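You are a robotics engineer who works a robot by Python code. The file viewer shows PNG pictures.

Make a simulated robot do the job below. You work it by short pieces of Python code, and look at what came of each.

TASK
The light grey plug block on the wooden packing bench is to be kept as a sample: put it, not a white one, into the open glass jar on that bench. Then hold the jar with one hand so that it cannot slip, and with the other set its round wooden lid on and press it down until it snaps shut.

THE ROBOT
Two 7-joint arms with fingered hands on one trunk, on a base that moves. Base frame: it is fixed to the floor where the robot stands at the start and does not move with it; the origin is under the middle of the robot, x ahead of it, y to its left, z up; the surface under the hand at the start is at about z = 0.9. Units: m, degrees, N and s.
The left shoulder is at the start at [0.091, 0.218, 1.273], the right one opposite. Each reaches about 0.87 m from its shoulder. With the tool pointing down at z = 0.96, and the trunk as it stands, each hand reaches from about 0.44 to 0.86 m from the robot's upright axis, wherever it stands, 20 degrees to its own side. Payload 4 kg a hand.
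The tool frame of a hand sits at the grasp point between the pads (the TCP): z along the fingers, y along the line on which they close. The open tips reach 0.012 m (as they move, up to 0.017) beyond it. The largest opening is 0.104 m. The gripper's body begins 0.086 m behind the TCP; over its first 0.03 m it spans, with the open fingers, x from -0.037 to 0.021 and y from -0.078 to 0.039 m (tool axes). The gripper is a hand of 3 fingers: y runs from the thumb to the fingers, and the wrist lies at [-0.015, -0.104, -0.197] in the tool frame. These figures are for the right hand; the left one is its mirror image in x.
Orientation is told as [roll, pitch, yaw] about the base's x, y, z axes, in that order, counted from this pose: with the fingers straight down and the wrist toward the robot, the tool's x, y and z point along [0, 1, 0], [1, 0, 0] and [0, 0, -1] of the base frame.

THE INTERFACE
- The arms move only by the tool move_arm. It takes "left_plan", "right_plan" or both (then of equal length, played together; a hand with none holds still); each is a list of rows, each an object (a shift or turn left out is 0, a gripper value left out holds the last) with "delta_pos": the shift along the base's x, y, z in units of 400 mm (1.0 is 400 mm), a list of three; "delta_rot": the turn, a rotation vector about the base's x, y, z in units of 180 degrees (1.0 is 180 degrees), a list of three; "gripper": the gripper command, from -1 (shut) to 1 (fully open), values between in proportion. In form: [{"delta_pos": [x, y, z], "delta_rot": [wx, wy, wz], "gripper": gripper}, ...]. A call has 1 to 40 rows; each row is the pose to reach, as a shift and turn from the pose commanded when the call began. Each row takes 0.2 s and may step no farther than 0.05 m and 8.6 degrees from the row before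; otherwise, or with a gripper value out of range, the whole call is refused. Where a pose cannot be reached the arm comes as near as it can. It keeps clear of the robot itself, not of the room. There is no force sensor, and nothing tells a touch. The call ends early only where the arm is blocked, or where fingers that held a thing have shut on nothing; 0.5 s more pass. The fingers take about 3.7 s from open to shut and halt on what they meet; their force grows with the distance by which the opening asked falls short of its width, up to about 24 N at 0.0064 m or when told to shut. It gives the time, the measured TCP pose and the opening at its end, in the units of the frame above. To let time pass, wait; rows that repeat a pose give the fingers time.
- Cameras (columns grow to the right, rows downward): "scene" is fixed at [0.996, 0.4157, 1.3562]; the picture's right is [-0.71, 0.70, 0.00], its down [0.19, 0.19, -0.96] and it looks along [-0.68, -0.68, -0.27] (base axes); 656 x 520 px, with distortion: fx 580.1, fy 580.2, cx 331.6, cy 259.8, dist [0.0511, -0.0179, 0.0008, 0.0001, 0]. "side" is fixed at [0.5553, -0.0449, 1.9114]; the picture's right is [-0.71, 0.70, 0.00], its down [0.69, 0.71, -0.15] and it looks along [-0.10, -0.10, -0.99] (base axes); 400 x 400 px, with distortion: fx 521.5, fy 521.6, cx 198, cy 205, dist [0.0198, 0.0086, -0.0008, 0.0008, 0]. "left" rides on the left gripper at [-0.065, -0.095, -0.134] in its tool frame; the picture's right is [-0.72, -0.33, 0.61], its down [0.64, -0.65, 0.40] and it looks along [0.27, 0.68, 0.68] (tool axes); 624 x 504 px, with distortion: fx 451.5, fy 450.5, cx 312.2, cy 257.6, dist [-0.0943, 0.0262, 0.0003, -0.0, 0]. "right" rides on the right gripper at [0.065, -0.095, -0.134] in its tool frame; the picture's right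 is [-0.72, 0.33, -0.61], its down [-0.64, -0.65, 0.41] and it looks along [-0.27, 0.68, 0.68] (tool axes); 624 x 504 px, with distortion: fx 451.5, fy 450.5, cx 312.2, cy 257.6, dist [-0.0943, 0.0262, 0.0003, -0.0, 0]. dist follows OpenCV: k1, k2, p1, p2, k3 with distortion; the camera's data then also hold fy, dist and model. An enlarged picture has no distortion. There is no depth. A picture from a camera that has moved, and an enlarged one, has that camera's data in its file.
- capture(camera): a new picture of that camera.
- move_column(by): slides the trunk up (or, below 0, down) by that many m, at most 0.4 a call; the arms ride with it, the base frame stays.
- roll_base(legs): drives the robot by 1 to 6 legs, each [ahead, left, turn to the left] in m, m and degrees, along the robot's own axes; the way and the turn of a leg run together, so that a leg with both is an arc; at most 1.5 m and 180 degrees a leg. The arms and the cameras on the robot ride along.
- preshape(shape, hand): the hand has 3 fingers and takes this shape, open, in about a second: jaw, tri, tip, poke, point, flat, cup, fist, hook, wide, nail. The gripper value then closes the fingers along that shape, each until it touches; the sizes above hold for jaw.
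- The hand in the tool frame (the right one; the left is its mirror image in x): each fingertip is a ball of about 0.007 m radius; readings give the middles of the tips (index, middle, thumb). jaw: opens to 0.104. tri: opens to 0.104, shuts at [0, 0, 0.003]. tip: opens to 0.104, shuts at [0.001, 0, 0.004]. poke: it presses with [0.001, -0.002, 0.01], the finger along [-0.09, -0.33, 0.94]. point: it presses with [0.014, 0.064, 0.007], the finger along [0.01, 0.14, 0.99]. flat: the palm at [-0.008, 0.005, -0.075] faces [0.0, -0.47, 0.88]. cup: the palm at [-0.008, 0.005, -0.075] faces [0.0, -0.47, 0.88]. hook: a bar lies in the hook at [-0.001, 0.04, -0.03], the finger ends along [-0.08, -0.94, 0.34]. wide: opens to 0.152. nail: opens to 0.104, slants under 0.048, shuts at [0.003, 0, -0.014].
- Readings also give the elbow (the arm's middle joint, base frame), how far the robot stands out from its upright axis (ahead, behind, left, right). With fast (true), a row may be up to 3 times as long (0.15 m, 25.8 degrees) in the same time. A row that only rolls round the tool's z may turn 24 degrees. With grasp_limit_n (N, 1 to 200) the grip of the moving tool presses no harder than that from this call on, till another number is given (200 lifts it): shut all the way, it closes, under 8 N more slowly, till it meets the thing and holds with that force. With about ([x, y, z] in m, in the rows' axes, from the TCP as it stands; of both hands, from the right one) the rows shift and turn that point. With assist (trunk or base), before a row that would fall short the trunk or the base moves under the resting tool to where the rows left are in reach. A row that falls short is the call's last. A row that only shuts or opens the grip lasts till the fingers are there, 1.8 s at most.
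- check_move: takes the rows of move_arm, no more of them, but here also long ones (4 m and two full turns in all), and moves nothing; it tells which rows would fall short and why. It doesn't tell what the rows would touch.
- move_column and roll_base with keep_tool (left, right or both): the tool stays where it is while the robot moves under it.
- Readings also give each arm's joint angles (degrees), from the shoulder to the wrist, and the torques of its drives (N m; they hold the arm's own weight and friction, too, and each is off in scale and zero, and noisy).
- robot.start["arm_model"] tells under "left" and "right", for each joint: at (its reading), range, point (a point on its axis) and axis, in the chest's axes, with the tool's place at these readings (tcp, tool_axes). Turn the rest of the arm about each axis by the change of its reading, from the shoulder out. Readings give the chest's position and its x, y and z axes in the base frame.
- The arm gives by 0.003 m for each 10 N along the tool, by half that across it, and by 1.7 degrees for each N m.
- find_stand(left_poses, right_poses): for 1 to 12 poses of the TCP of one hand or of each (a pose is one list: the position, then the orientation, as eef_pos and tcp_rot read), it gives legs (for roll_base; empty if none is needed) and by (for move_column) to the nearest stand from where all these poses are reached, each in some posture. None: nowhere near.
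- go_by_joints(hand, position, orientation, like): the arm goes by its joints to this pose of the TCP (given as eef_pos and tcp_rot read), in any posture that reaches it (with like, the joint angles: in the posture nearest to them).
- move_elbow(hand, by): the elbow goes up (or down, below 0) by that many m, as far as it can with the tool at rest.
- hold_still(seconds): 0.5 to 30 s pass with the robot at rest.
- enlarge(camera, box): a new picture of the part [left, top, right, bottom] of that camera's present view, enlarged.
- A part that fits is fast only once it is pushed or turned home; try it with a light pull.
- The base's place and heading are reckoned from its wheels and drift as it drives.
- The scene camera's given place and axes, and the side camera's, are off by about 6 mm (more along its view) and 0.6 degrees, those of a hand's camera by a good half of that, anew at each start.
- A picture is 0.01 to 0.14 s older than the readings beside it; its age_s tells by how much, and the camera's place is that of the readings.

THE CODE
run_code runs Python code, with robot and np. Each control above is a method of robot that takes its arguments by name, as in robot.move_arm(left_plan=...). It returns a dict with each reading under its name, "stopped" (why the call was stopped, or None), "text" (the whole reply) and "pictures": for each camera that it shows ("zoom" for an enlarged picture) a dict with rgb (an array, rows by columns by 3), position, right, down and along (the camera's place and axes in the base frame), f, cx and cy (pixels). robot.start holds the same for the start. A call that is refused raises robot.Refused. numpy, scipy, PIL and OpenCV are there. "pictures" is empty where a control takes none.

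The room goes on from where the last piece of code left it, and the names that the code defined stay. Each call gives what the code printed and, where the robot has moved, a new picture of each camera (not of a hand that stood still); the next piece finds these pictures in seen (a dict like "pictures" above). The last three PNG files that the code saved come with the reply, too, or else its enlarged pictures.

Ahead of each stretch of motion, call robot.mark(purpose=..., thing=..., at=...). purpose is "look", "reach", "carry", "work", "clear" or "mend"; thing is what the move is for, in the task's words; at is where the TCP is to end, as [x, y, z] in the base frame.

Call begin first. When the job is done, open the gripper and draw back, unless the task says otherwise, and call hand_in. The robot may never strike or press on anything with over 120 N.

Request:
begin()

```text
The code runs in /workdir/runs/start0.
t: 0.0
left_eef_pos: [0.4955, 0.1232, 1.3463]
left_tcp_rot: [-0.1, 0.1, 0.0]
left_finger_gap: 0.1036
left_shape: jaw
left_fingertips: [[-0.0059, 0.0581, 0.0029], [0.0113, 0.0584, 0.0038], [0.0007, -0.0585, 0.0021]]
left_joint angles: [94.4, 61.1, -39.6, 111.2, 83.1, -109.7, 66.6]
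left_joint torques: [14.58, 3.51, 5.43, -1.0, -0.56, 0.31, -0.18]
left_elbow: [0.3307, 0.4075, 1.3778]
right_eef_pos: [0.5026, -0.3497, 1.3463]
right_tcp_rot: [0.0, 0.1, -0.1]
right_finger_gap: 0.1038
right_shape: jaw
right_fingertips: [[0.0054, 0.0583, 0.0033], [-0.0116, 0.0587, 0.0043], [0.0007, -0.0591, 0.0023]]
right_joint angles: [64.4, 84.5, -13.0, 104.1, -93.8, 103.7, -146.7]
right_joint torques: [6.61, 7.61, 6.48, -1.49, -0.49, -0.78, -0.02]
right_elbow: [0.2186, -0.5093, 1.3218]
trunk travel left (down, up): [-0.666, 0.274]
robot x, y, heading: [-0.0004, -0.0011, 0.0]
stands out: [0.579, 0.305, 0.478, 0.584]
chest position: [0.0034, -0.0008, 1.2507]
chest axes: [[1.0, 0.0, -0.0024], [0.0, 1.0, 0.0009], [0.0024, -0.0009, 1.0]]
at 0 s; pictures: scene, right, left, side
```

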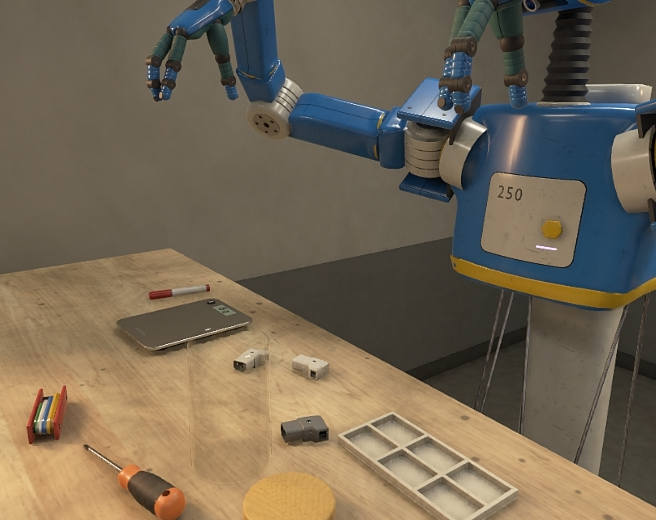

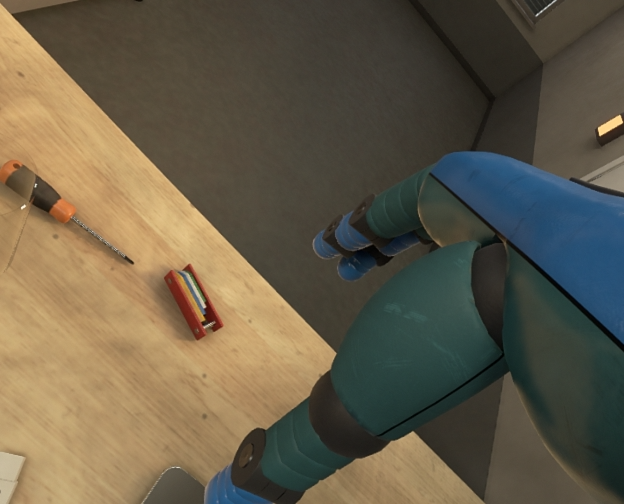

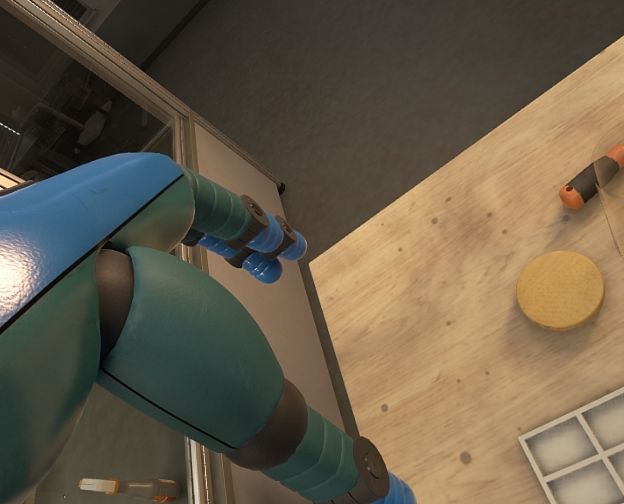

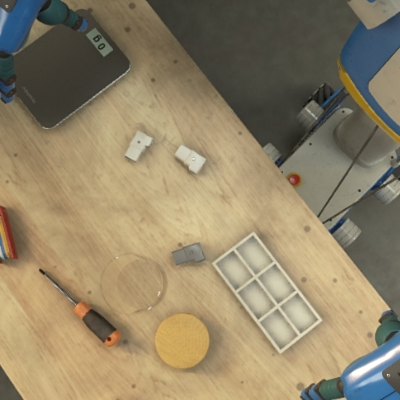

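```python
from PIL import Image
import json
s=robot.start
print(s.keys())
for k,v in s['pictures'].items():
    print(k,{a:b for a,b in v.items() if a!='rgb'})
print(s['arm_model'])
r1=robot.enlarge(camera='scene',box=[170,320,370,520])
r2=robot.enlarge(camera='side',box=[85,225,225,375])
r3=robot.enlarge(camera='side',box=[110,110,230,200])
for r in (r1,r2,r3):
    print({a:b for a,b in r['pictures']['zoom'].items() if a!='rgb'}, r['pictures']['zoom']['rgb'].shape)
```

```text
dict_keys(['stopped', 'text', 't', 'left_eef_pos', 'left_tcp_rot', 'left_finger_gap', 'left_shape', 'left_fingertips', 'left_joint angles', 'left_joint torques', 'left_elbow', 'right_eef_pos', 'right_tcp_rot', 'right_finger_gap', 'right_shape', 'right_fingertips', 'right_joint angles', 'right_joint torques', 'right_elbow', 'trunk travel left (down, up)', 'robot x, y, heading', 'stands out', 'chest position', 'chest axes', 'pictures', 'arm_model'])
scene {'position': array([0.996 , 0.4157, 1.3562]), 'right': array([-0.7108,  0.7034,  0.    ]), 'down': array([ 0.1912,  0.1932, -0.9623]), 'along': array([-0.6769, -0.684 , -0.2718]), 'f': 580.1, 'cx': 331.6, 'cy': 259.8, 'fy': 580.2, 'dist': array([ 0.0511, -0.0179,  0.0008,  0.0001,  0.    ]), 'model': 'radial', 'age_s': 0.1}
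right {'position': array([ 0.4076, -0.2863,  1.4819]), 'right': array([ 0.3252, -0.7199,  0.6131]), 'down': array([-0.6533, -0.6398, -0.4048]), 'along': array([ 0.6837, -0.269 , -0.6784]), 'f': 451.5, 'cx': 312.2, 'cy': 257.6, 'fy': 450.5, 'dist': array([-0.0943,  0.0262,  0.0003, -0.    ,  0.    ]), 'model': 'radial', 'age_s': 0.101}
left {'position': array([0.3996, 0.0582, 1.4804]), 'right': array([-0.3257, -0.7197, -0.6132]), 'down': array([-0.6541,  0.6398, -0.4035]), 'along': array([ 0.6827,  0.2696, -0.6792]), 'f': 451.5, 'cx': 312.2, 'cy': 257.6, 'fy': 450.5, 'dist': array([-0.0943,  0.0262,  0.0003, -0.    ,  0.    ]), 'model': 'radial', 'age_s': 0.105}
side {'position': array([ 0.5553, -0.0449,  1.9114]), 'right': array([-0.7149,  0.6993,  0.    ]), 'down': array([ 0.6919,  0.7073, -0.1451]), 'along': array([-0.1015, -0.1037, -0.9894]), 'f': 521.5, 'cx': 198.0, 'cy': 205.0, 'fy': 521.6, 'dist': array([ 0.0198,  0.0086, -0.0008,  0.0008,  0.    ]), 'model': 'radial', 'age_s': 0.118}
{'left': {'at': [94.39, 61.1, -39.63, 111.21, 83.08, -109.66, 66.57], 'range': [[-66.0, 170.0], [-23.0, 147.0], [-147.0, 147.0], [2.0, 144.0], [-164.0, 164.0], [-115.0, 115.0], [-172.0, 172.0]], 'point': [[0.067, 0.1561, 0.0009], [0.0876, 0.2195, 0.0222], [0.1565, 0.2816, 0.047], [0.3287, 0.4061, 0.1239], [0.3626, 0.3284, 0.1888], [0.3833, 0.1405, 0.2965], [0.4166, 0.1405, 0.2527]], 'axis': [[0.0007, -0.9556, -0.2947], [-0.0789, -0.2938, 0.9526], [-0.7177, -0.6464, -0.2588], [0.5832, -0.3549, -0.7307], [-0.0951, 0.8635, -0.4953], [-0.7306, -0.3985, -0.5545], [-0.6048, 0.0007, 0.7964]], 'slides': [False, False, False, False, False, False, False], 'tcp': [0.4885, 0.1252, 0.0997], 'tool_axes': [[-0.0003, 1.0, -0.0011], [1.0, 0.0003, 0.0037], [0.0037, -0.0011, -1.0]]}, 'right': {'at': [64.42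, 84.47, -13.04, 104.1, -93.77, 103.69, -146.7], 'range': [[-66.0, 170.0], [-23.0, 147.0], [-147.0, 147.0], [2.0, 144.0], [-164.0, 164.0], [-115.0, 115.0], [-172.0, 172.0]], 'point': [[0.067, -0.1539, 0.0012], [0.0857, -0.2205, 0.0125], [0.1191, -0.3098, 0.0235], [0.2152, -0.5087, 0.0711], [0.2813, -0.4787, 0.1493], [0.3909, -0.3625, 0.2971], [0.4242, -0.3626, 0.2533]], 'axis': [[-0.0007, -0.9551, 0.2963], [-0.4298, -0.2673, -0.8625], [0.348, -0.9304, 0.1149], [-0.7148, -0.184, 0.6747], [0.5036, 0.5341, 0.6791], [-0.4373, 0.8355, -0.3328], [0.6047, -0.0007, -0.7964]], 'slides': [False, False, False, False, False, False, False], 'tcp': [0.4961, -0.3476, 0.1002], 'tool_axes': [[-0.0001, 1.0, -0.001], [1.0, 0.0001, 0.0037], [0.0037, -0.001, -1.0]]}}
{'position': array([0.996 , 0.4157, 1.3562]), 'right': array([-0.7108,  0.7034,  0.    ]), 'down': array([ 0.1912,  0.1932, -0.9623]), 'along': array([-0.6769, -0.684 , -0.2718]), 'f': 1530.2, 'cx': 489.5, 'cy': -158.1, 'age_s': 0.1} (521, 656, 3)
{'position': array([ 0.5553, -0.0449,  1.9114]), 'right': array([-0.7149,  0.6993,  0.    ]), 'down': array([ 0.6919,  0.7073, -0.1451]), 'along': array([-0.1015, -0.1037, -0.9894]), 'f': 1393.5, 'cx': 314.7, 'cy': -53.6, 'age_s': 0.118} (400, 400, 3)
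{'position': array([ 0.5553, -0.0449,  1.9114]), 'right': array([-0.7149,  0.6993,  0.    ]), 'down': array([ 0.6919,  0.7073, -0.1451]), 'along': array([-0.1015, -0.1037, -0.9894]), 'f': 1739.0, 'cx': 293.3, 'cy': 366.5, 'age_s': 0.118} (400, 400, 3)
at 0 s; pictures: 002_zoom.png, 003_zoom.png, 004_zoom.png
```

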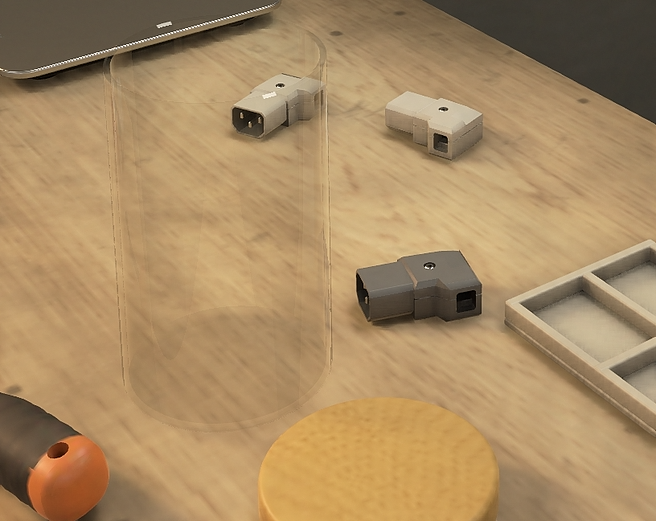

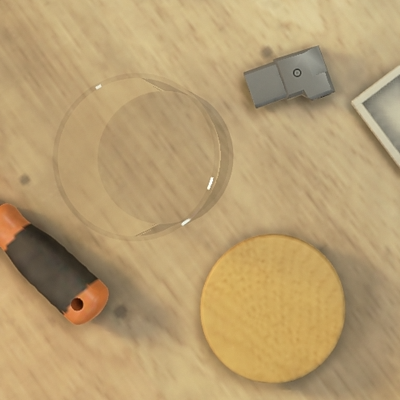

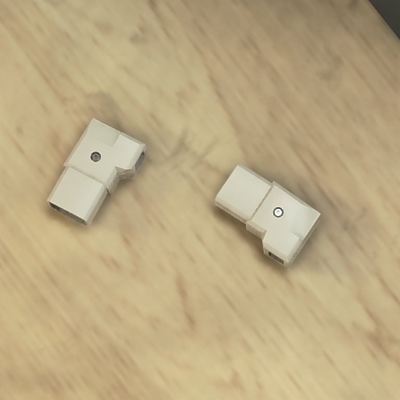

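```python
import cv2
def ray(c,u,v):
    if 'dist' in c and c['dist'] is not None:
        K=np.array([[c['f'],0,c['cx']],[0,c.get('fy',c['f']),c['cy']],[0,0,1]])
        p=cv2.undistortPoints(np.array([[[u,v]]],float),K,np.array(c['dist']))[0,0]
    else:
        p=np.array([(u-c['cx'])/c['f'],(v-c['cy'])/c['f']])
    d=p[0]*c['right']+p[1]*c['down']+c['along']
    return np.array(c['position']),d/np.linalg.norm(d)
def onz(c,u,v,z):
    o,d=ray(c,u,v); return o+d*(z-o[2])/d[2]
def tri(*rays):
    A=np.zeros((3,3));b=np.zeros(3)
    for o,d in rays:
        M=np.eye(3)-np.outer(d,d);A+=M;b+=M@o
    p=np.linalg.solve(A,b)
    return p,[float(np.linalg.norm(np.cross(p-o,d))) for o,d in rays]
def proj(c,P):
    P=np.atleast_2d(P)-c['position']
    x=P@c['right']/(P@c['along']);y=P@c['down']/(P@c['along'])
    if 'dist' in c:
        k1,k2,p1,p2,k3=c['dist'];r2=x*x+y*y;f=1+k1*r2+k2*r2**2+k3*r2**3
        x,y=x*f+2*p1*x*y+p2*(r2+2*x*x),y*f+p1*(r2+2*y*y)+2*p2*x*y
    return np.stack([c['f']*x+c['cx'],c.get('fy',c['f'])*y+c['cy']],1)
def zoom(cam,box):
    return robot.enlarge(camera=cam,box=box)['pictures']['zoom']
def show(c,name,sc=2,pts=None,contrast=False):
    im=c['rgb'].copy()
    if contrast:
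        im=np.clip((im.astype(float)-cv2.GaussianBlur(im.astype(float),(0,0),15))*contrast+128,0,255).astype(np.uint8)
    im=cv2.resize(im,None,fx=sc,fy=sc,interpolation=cv2.INTER_CUBIC)
    if pts is not None:
        for p in proj(c,pts):
            if np.all(np.abs(p)<5000): cv2.circle(im,(int(round((p[0]+.5)*sc-.5)),int(round((p[1]+.5)*sc-.5))),1,(255,0,0),-1)
    Image.fromarray(im).save(name)
np.set_printoptions(precision=4,suppress=True)
zA=zoom('scene',[250,385,360,472]); zB=zoom('side',[155,220,222,287]); zC=zoom('scene',[170,310,300,413])
show(zA,'a.png',1.5);show(zB,'b.png');show(zC,'c.png',1.5)
print(zA['rgb'].shape,zB['rgb'].shape,zC['rgb'].shape)
```

```text
(521, 656, 3) (400, 400, 3) (521, 656, 3)
at 0 s; pictures: a.png, b.png, c.png
```

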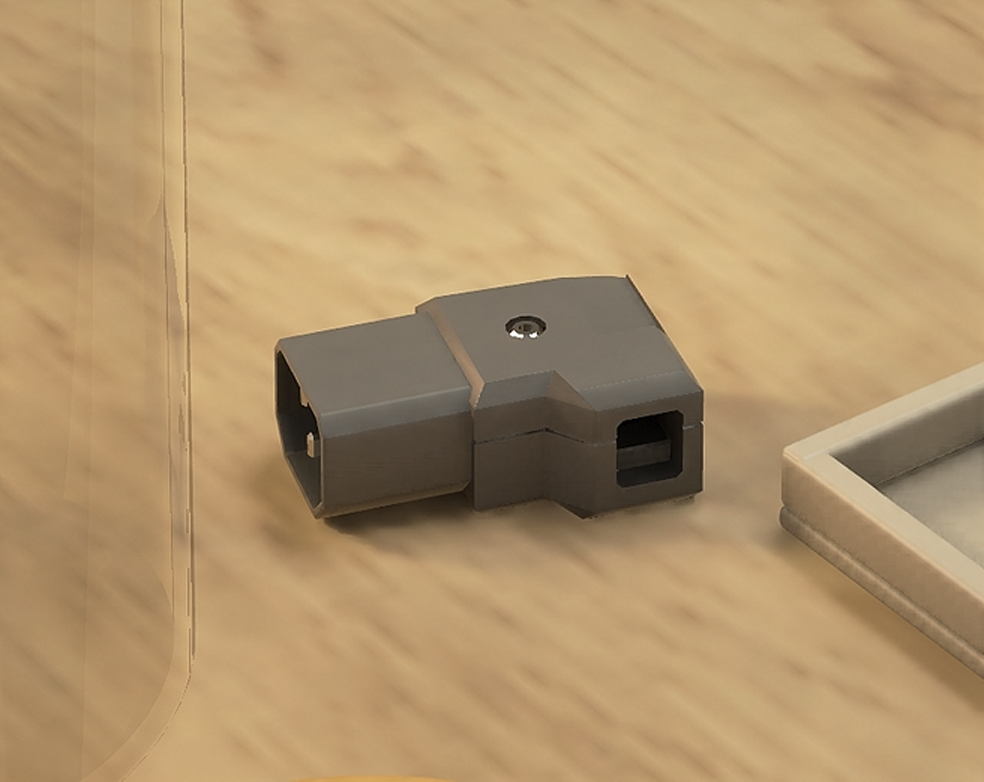

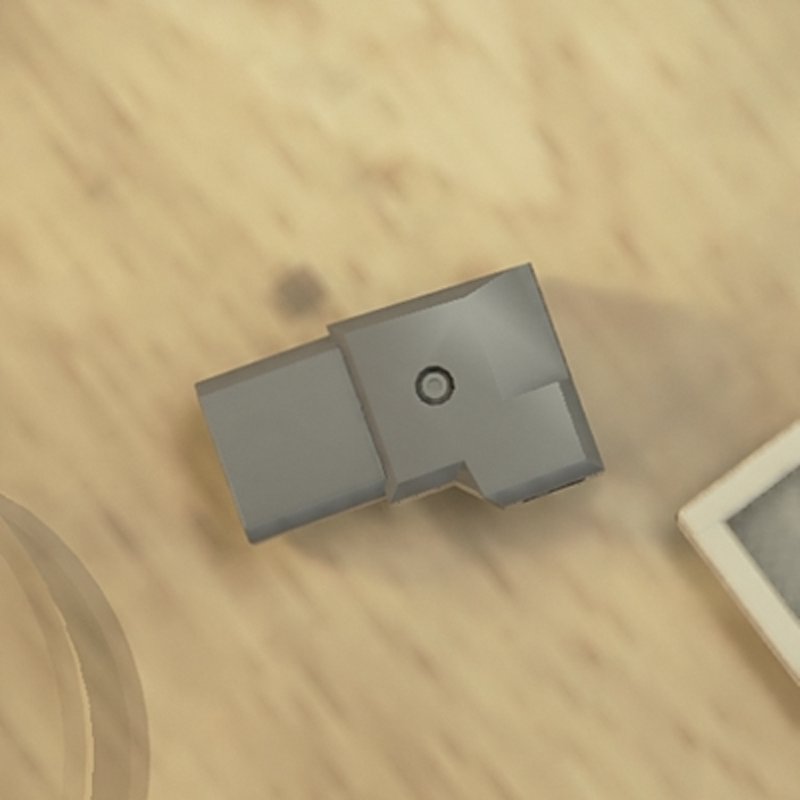

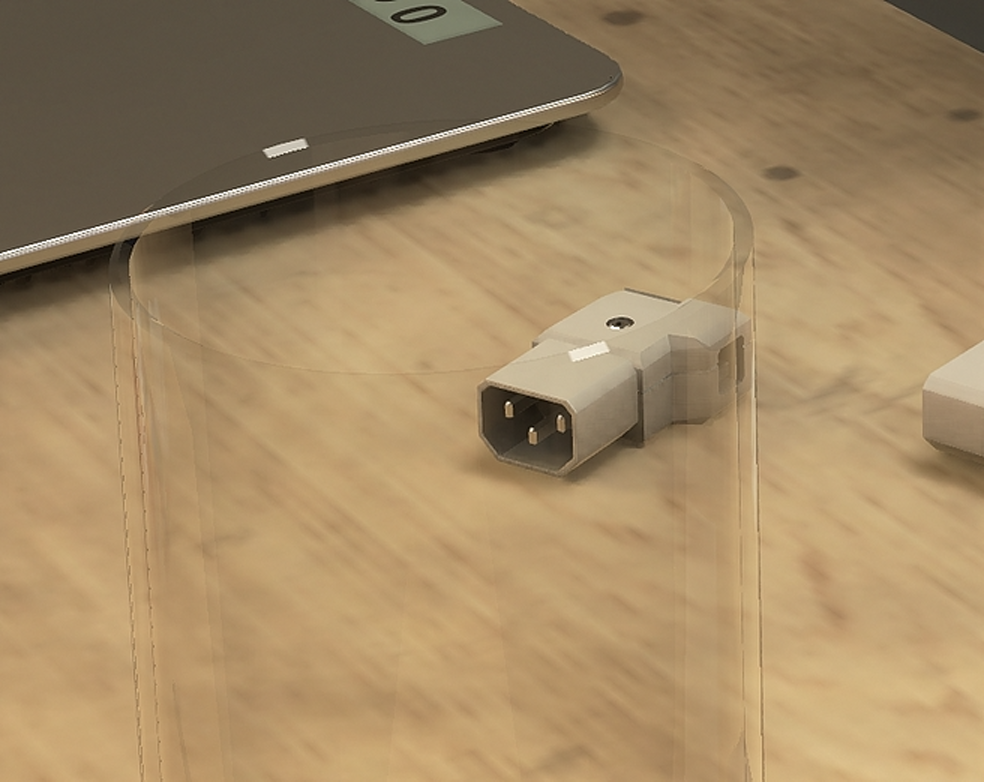

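```python
def px(u,v,sc): return ((u+.5)/sc-.5,(v+.5)/sc-.5)
print(tri(ray(zA,*px(525,327,1.5)),ray(zB,*px(434,385,2))))
print(tri(ray(zA,*px(783,449,1.5)),ray(zB,*px(679,516,2))))
print(tri(ray(zA,*px(628,276,1.5)),ray(zB,*px(530,264,2))))
zL1=zoom('left',[464,130,624,259]); zL2=zoom('left',[464,230,624,359]); zL3=zoom('left',[454,367,624,504])
show(zL1,'a.png',1.5);show(zL2,'b.png',1.5);show(zL3,'c.png',1.5)
```

```text
(array([ 0.5291, -0.0946,  0.9369]), [0.0035713929833599387, 0.003571392983359969])
(array([ 0.5156, -0.0536,  0.9288]), [0.0035916676108308796, 0.003591667610831012])
(array([ 0.5049, -0.0978,  0.9341]), [0.003494750933102965, 0.0034947509331029513])
at 0 s; pictures: a.png, b.png, c.png
```

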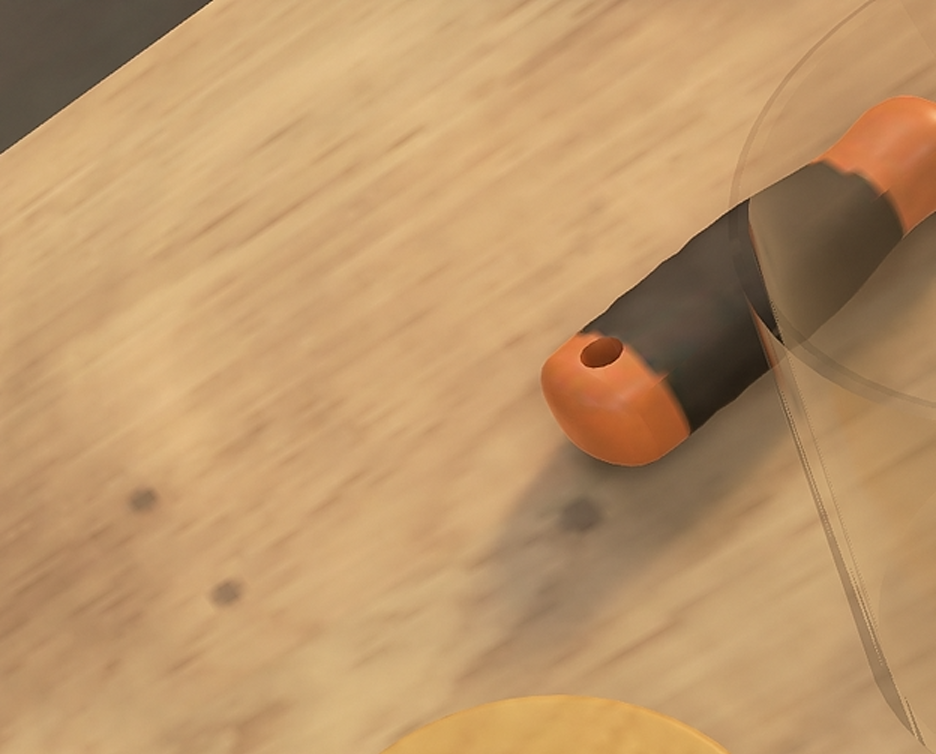

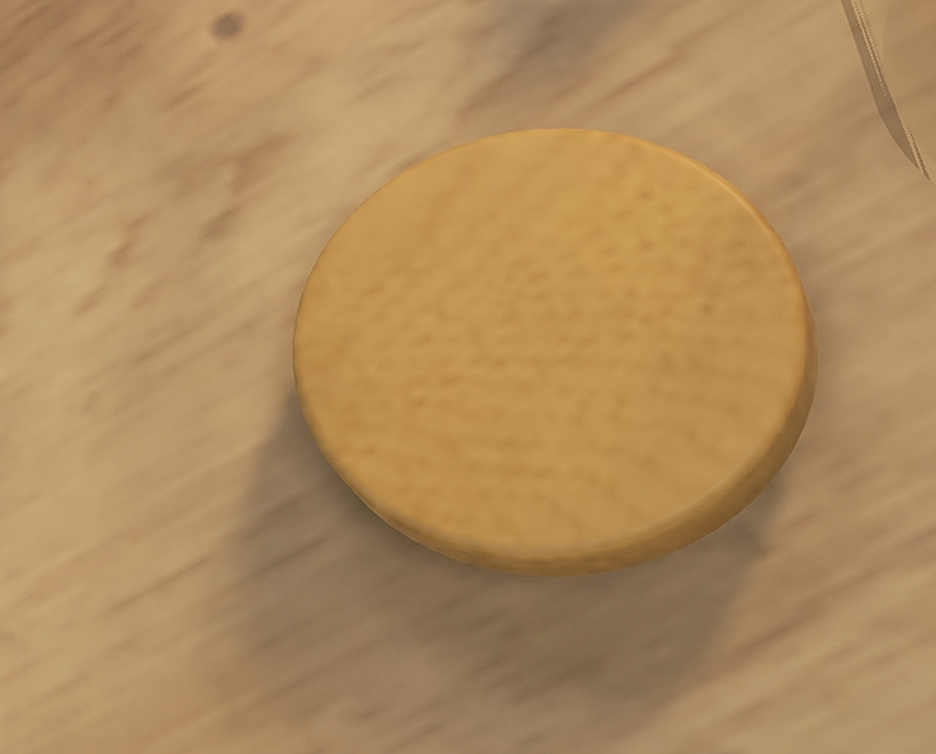

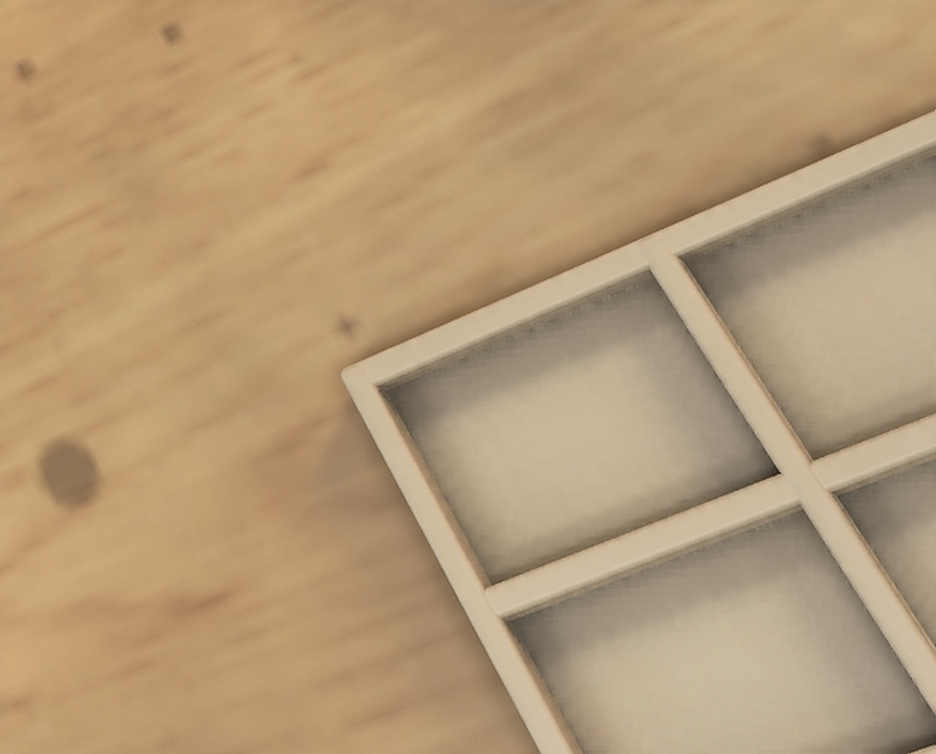

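```python
zR1=zoom('right',[0,140,170,277]); zS1=zoom('scene',[60,400,211,520]); zD1=zoom('side',[25,250,135,360])
show(zR1,'a.png',1.5);show(zS1,'b.png',1.5);show(zD1,'c.png',2)
```

```text
at 0 s; pictures: a.png, b.png, c.png
```

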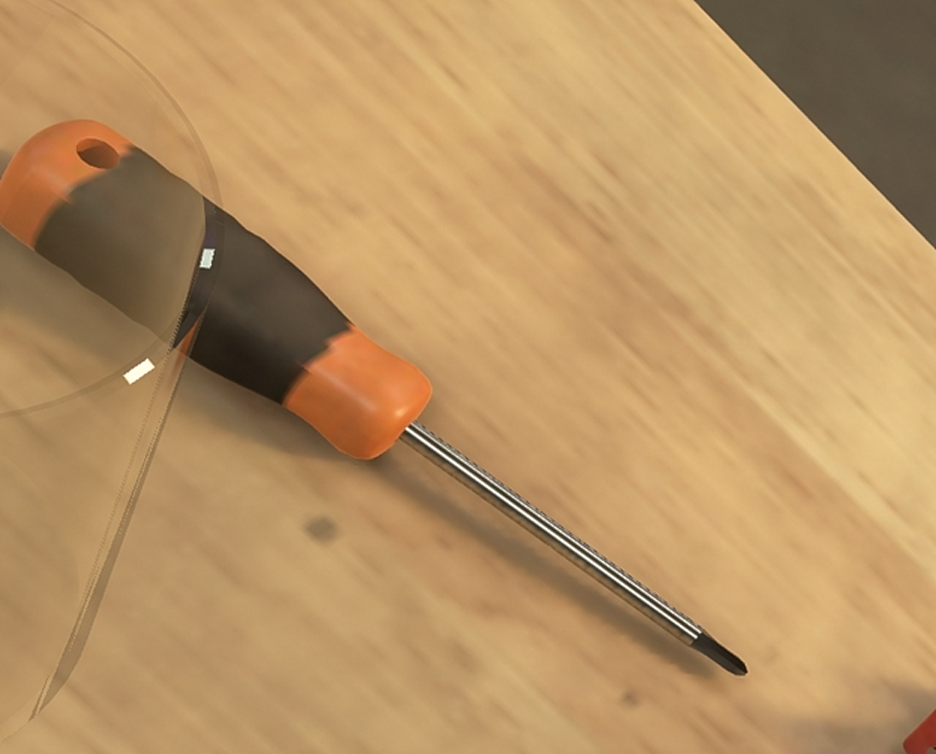

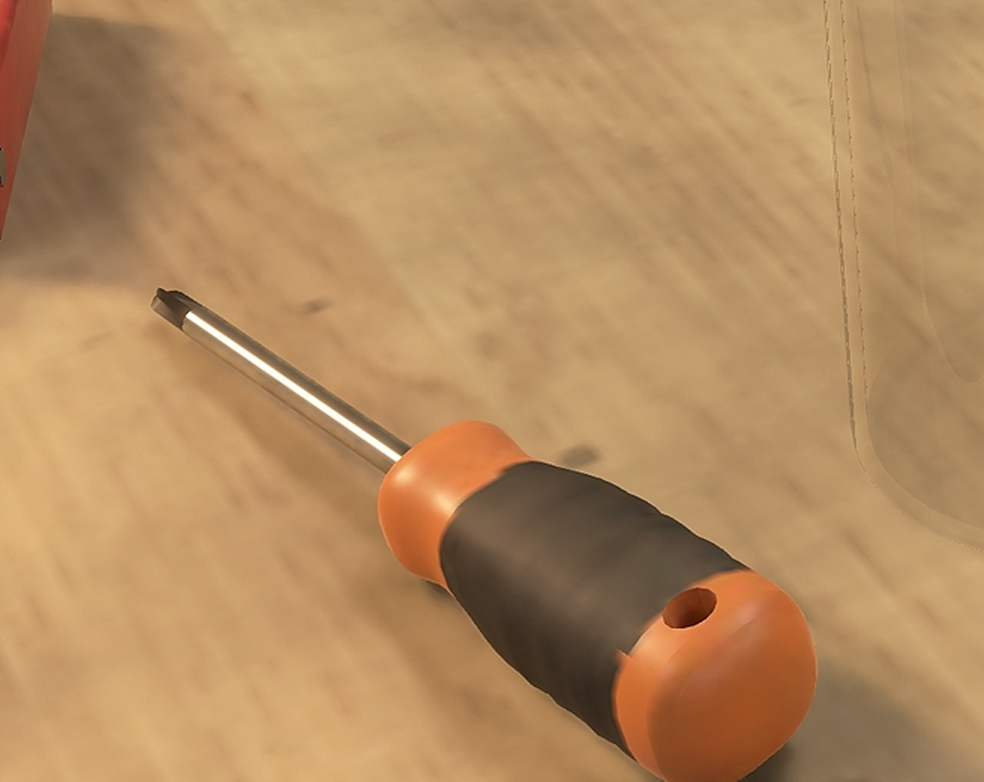

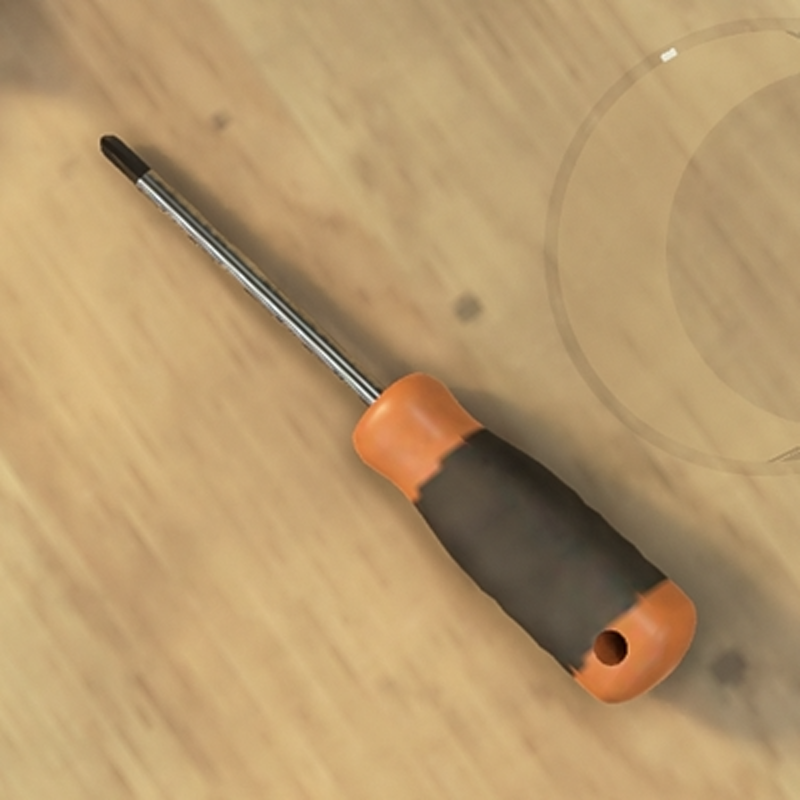

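```python
zS2=zoom('scene',[330,361,530,520]); zD2=zoom('side',[200,225,335,360]); zS3=zoom('scene',[230,425,350,520])
show(zS2,'a.png',1.5);show(zD2,'b.png',2);show(zS3,'c.png',1.5)
```

```text
at 0 s; pictures: a.png, b.png, c.png
```

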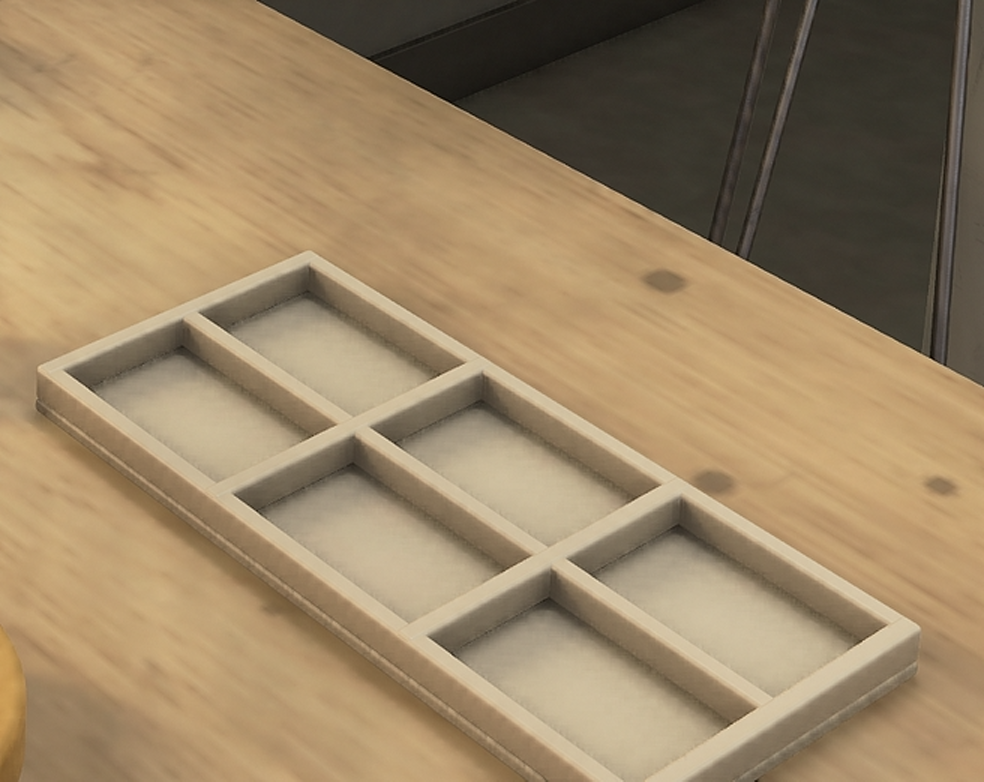

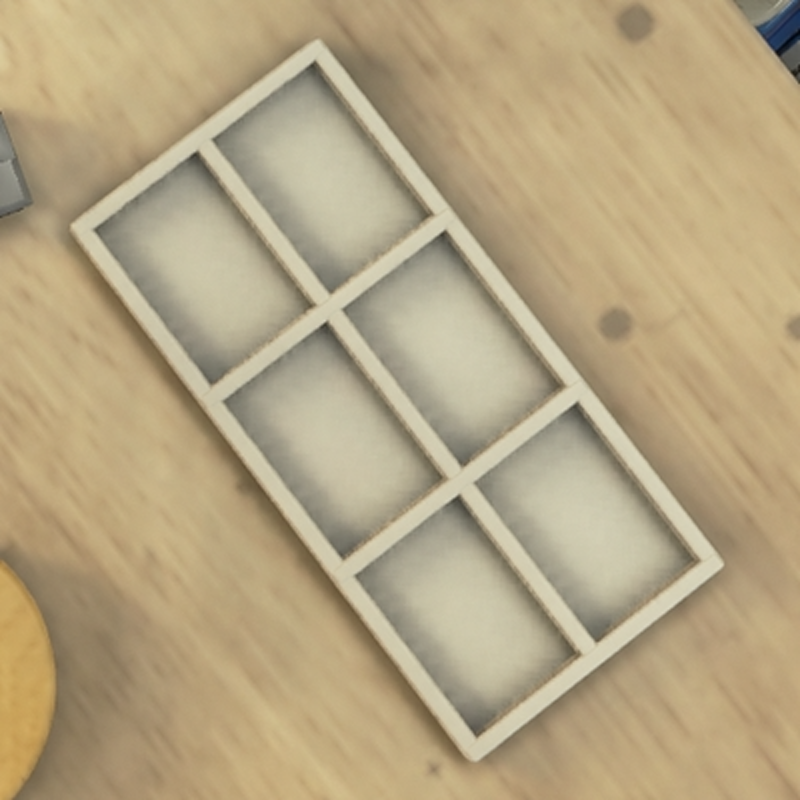

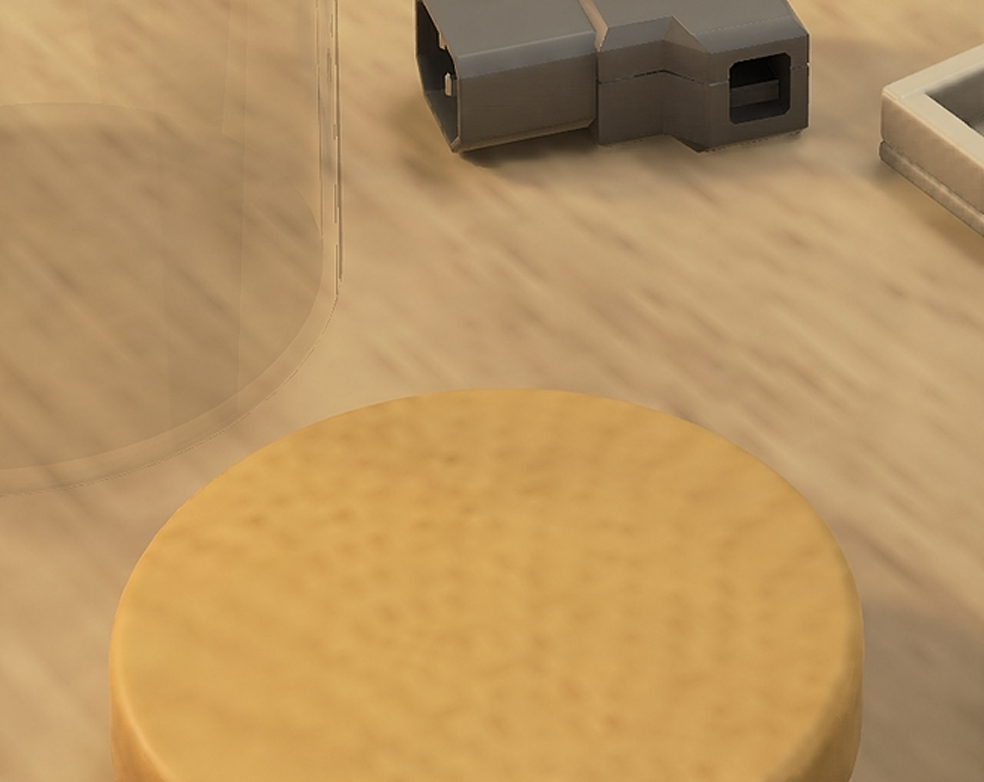

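```python
zS4=zoom('scene',[135,35,245,122]); zS5=zoom('scene',[425,45,535,132]); zD3=zoom('side',[0,0,110,110])
show(zS4,'a.png',1.5);show(zS5,'b.png',1.5);show(zD3,'c.png',2)
```

```text
at 0 s; pictures: a.png, b.png, c.png
```

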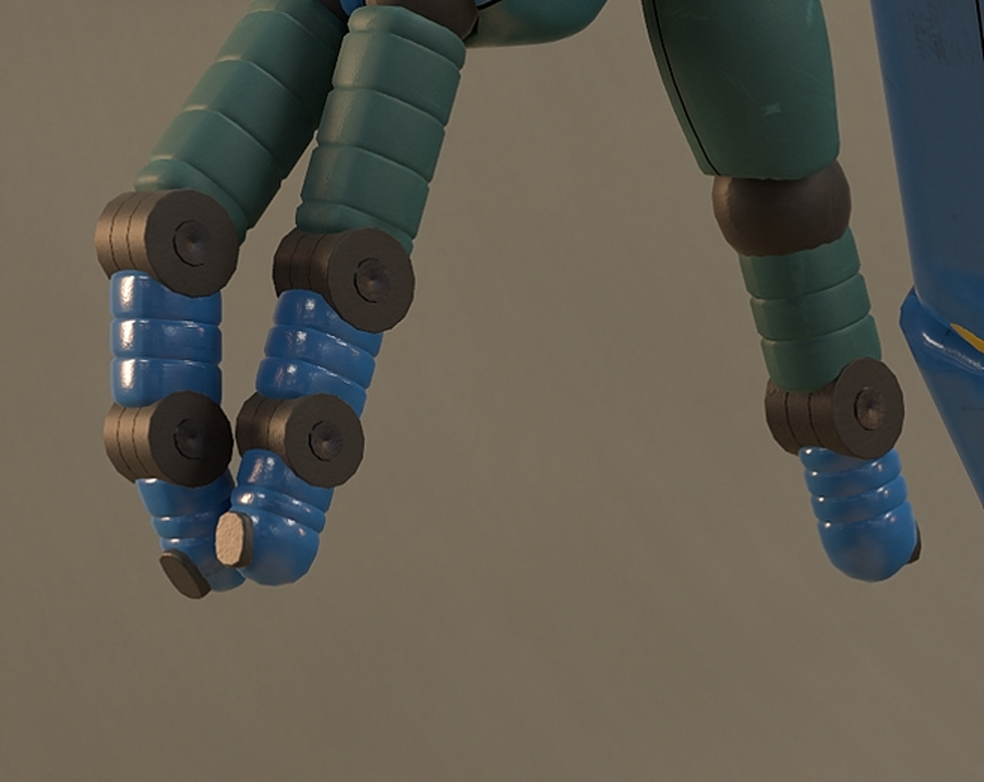

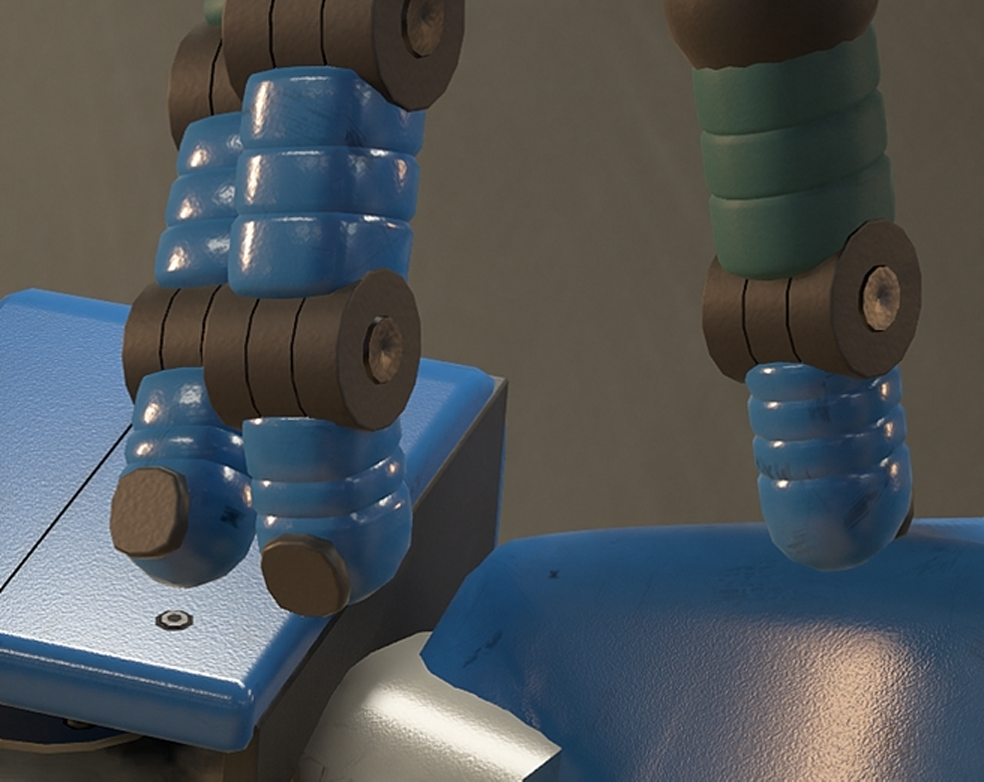

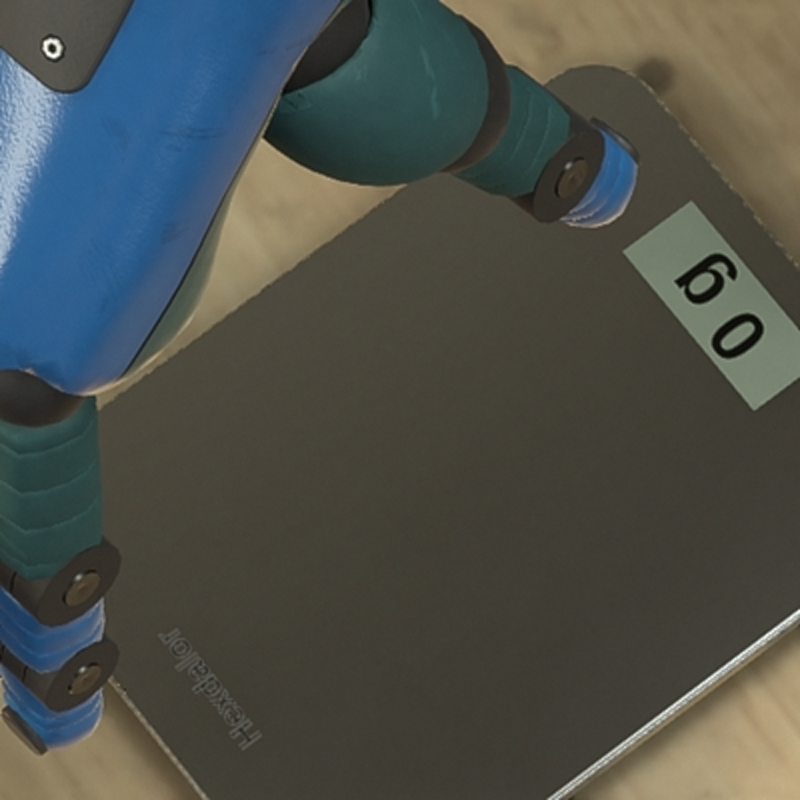

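```python
zL4=zoom('left',[220,205,330,294]); zR2=zoom('right',[295,205,405,294]); zD4=zoom('side',[290,290,400,400])
show(zL4,'a.png',1.5);show(zR2,'b.png',1.5);show(zD4,'c.png',2)
```

```text
at 0 s; pictures: a.png, b.png, c.png
```

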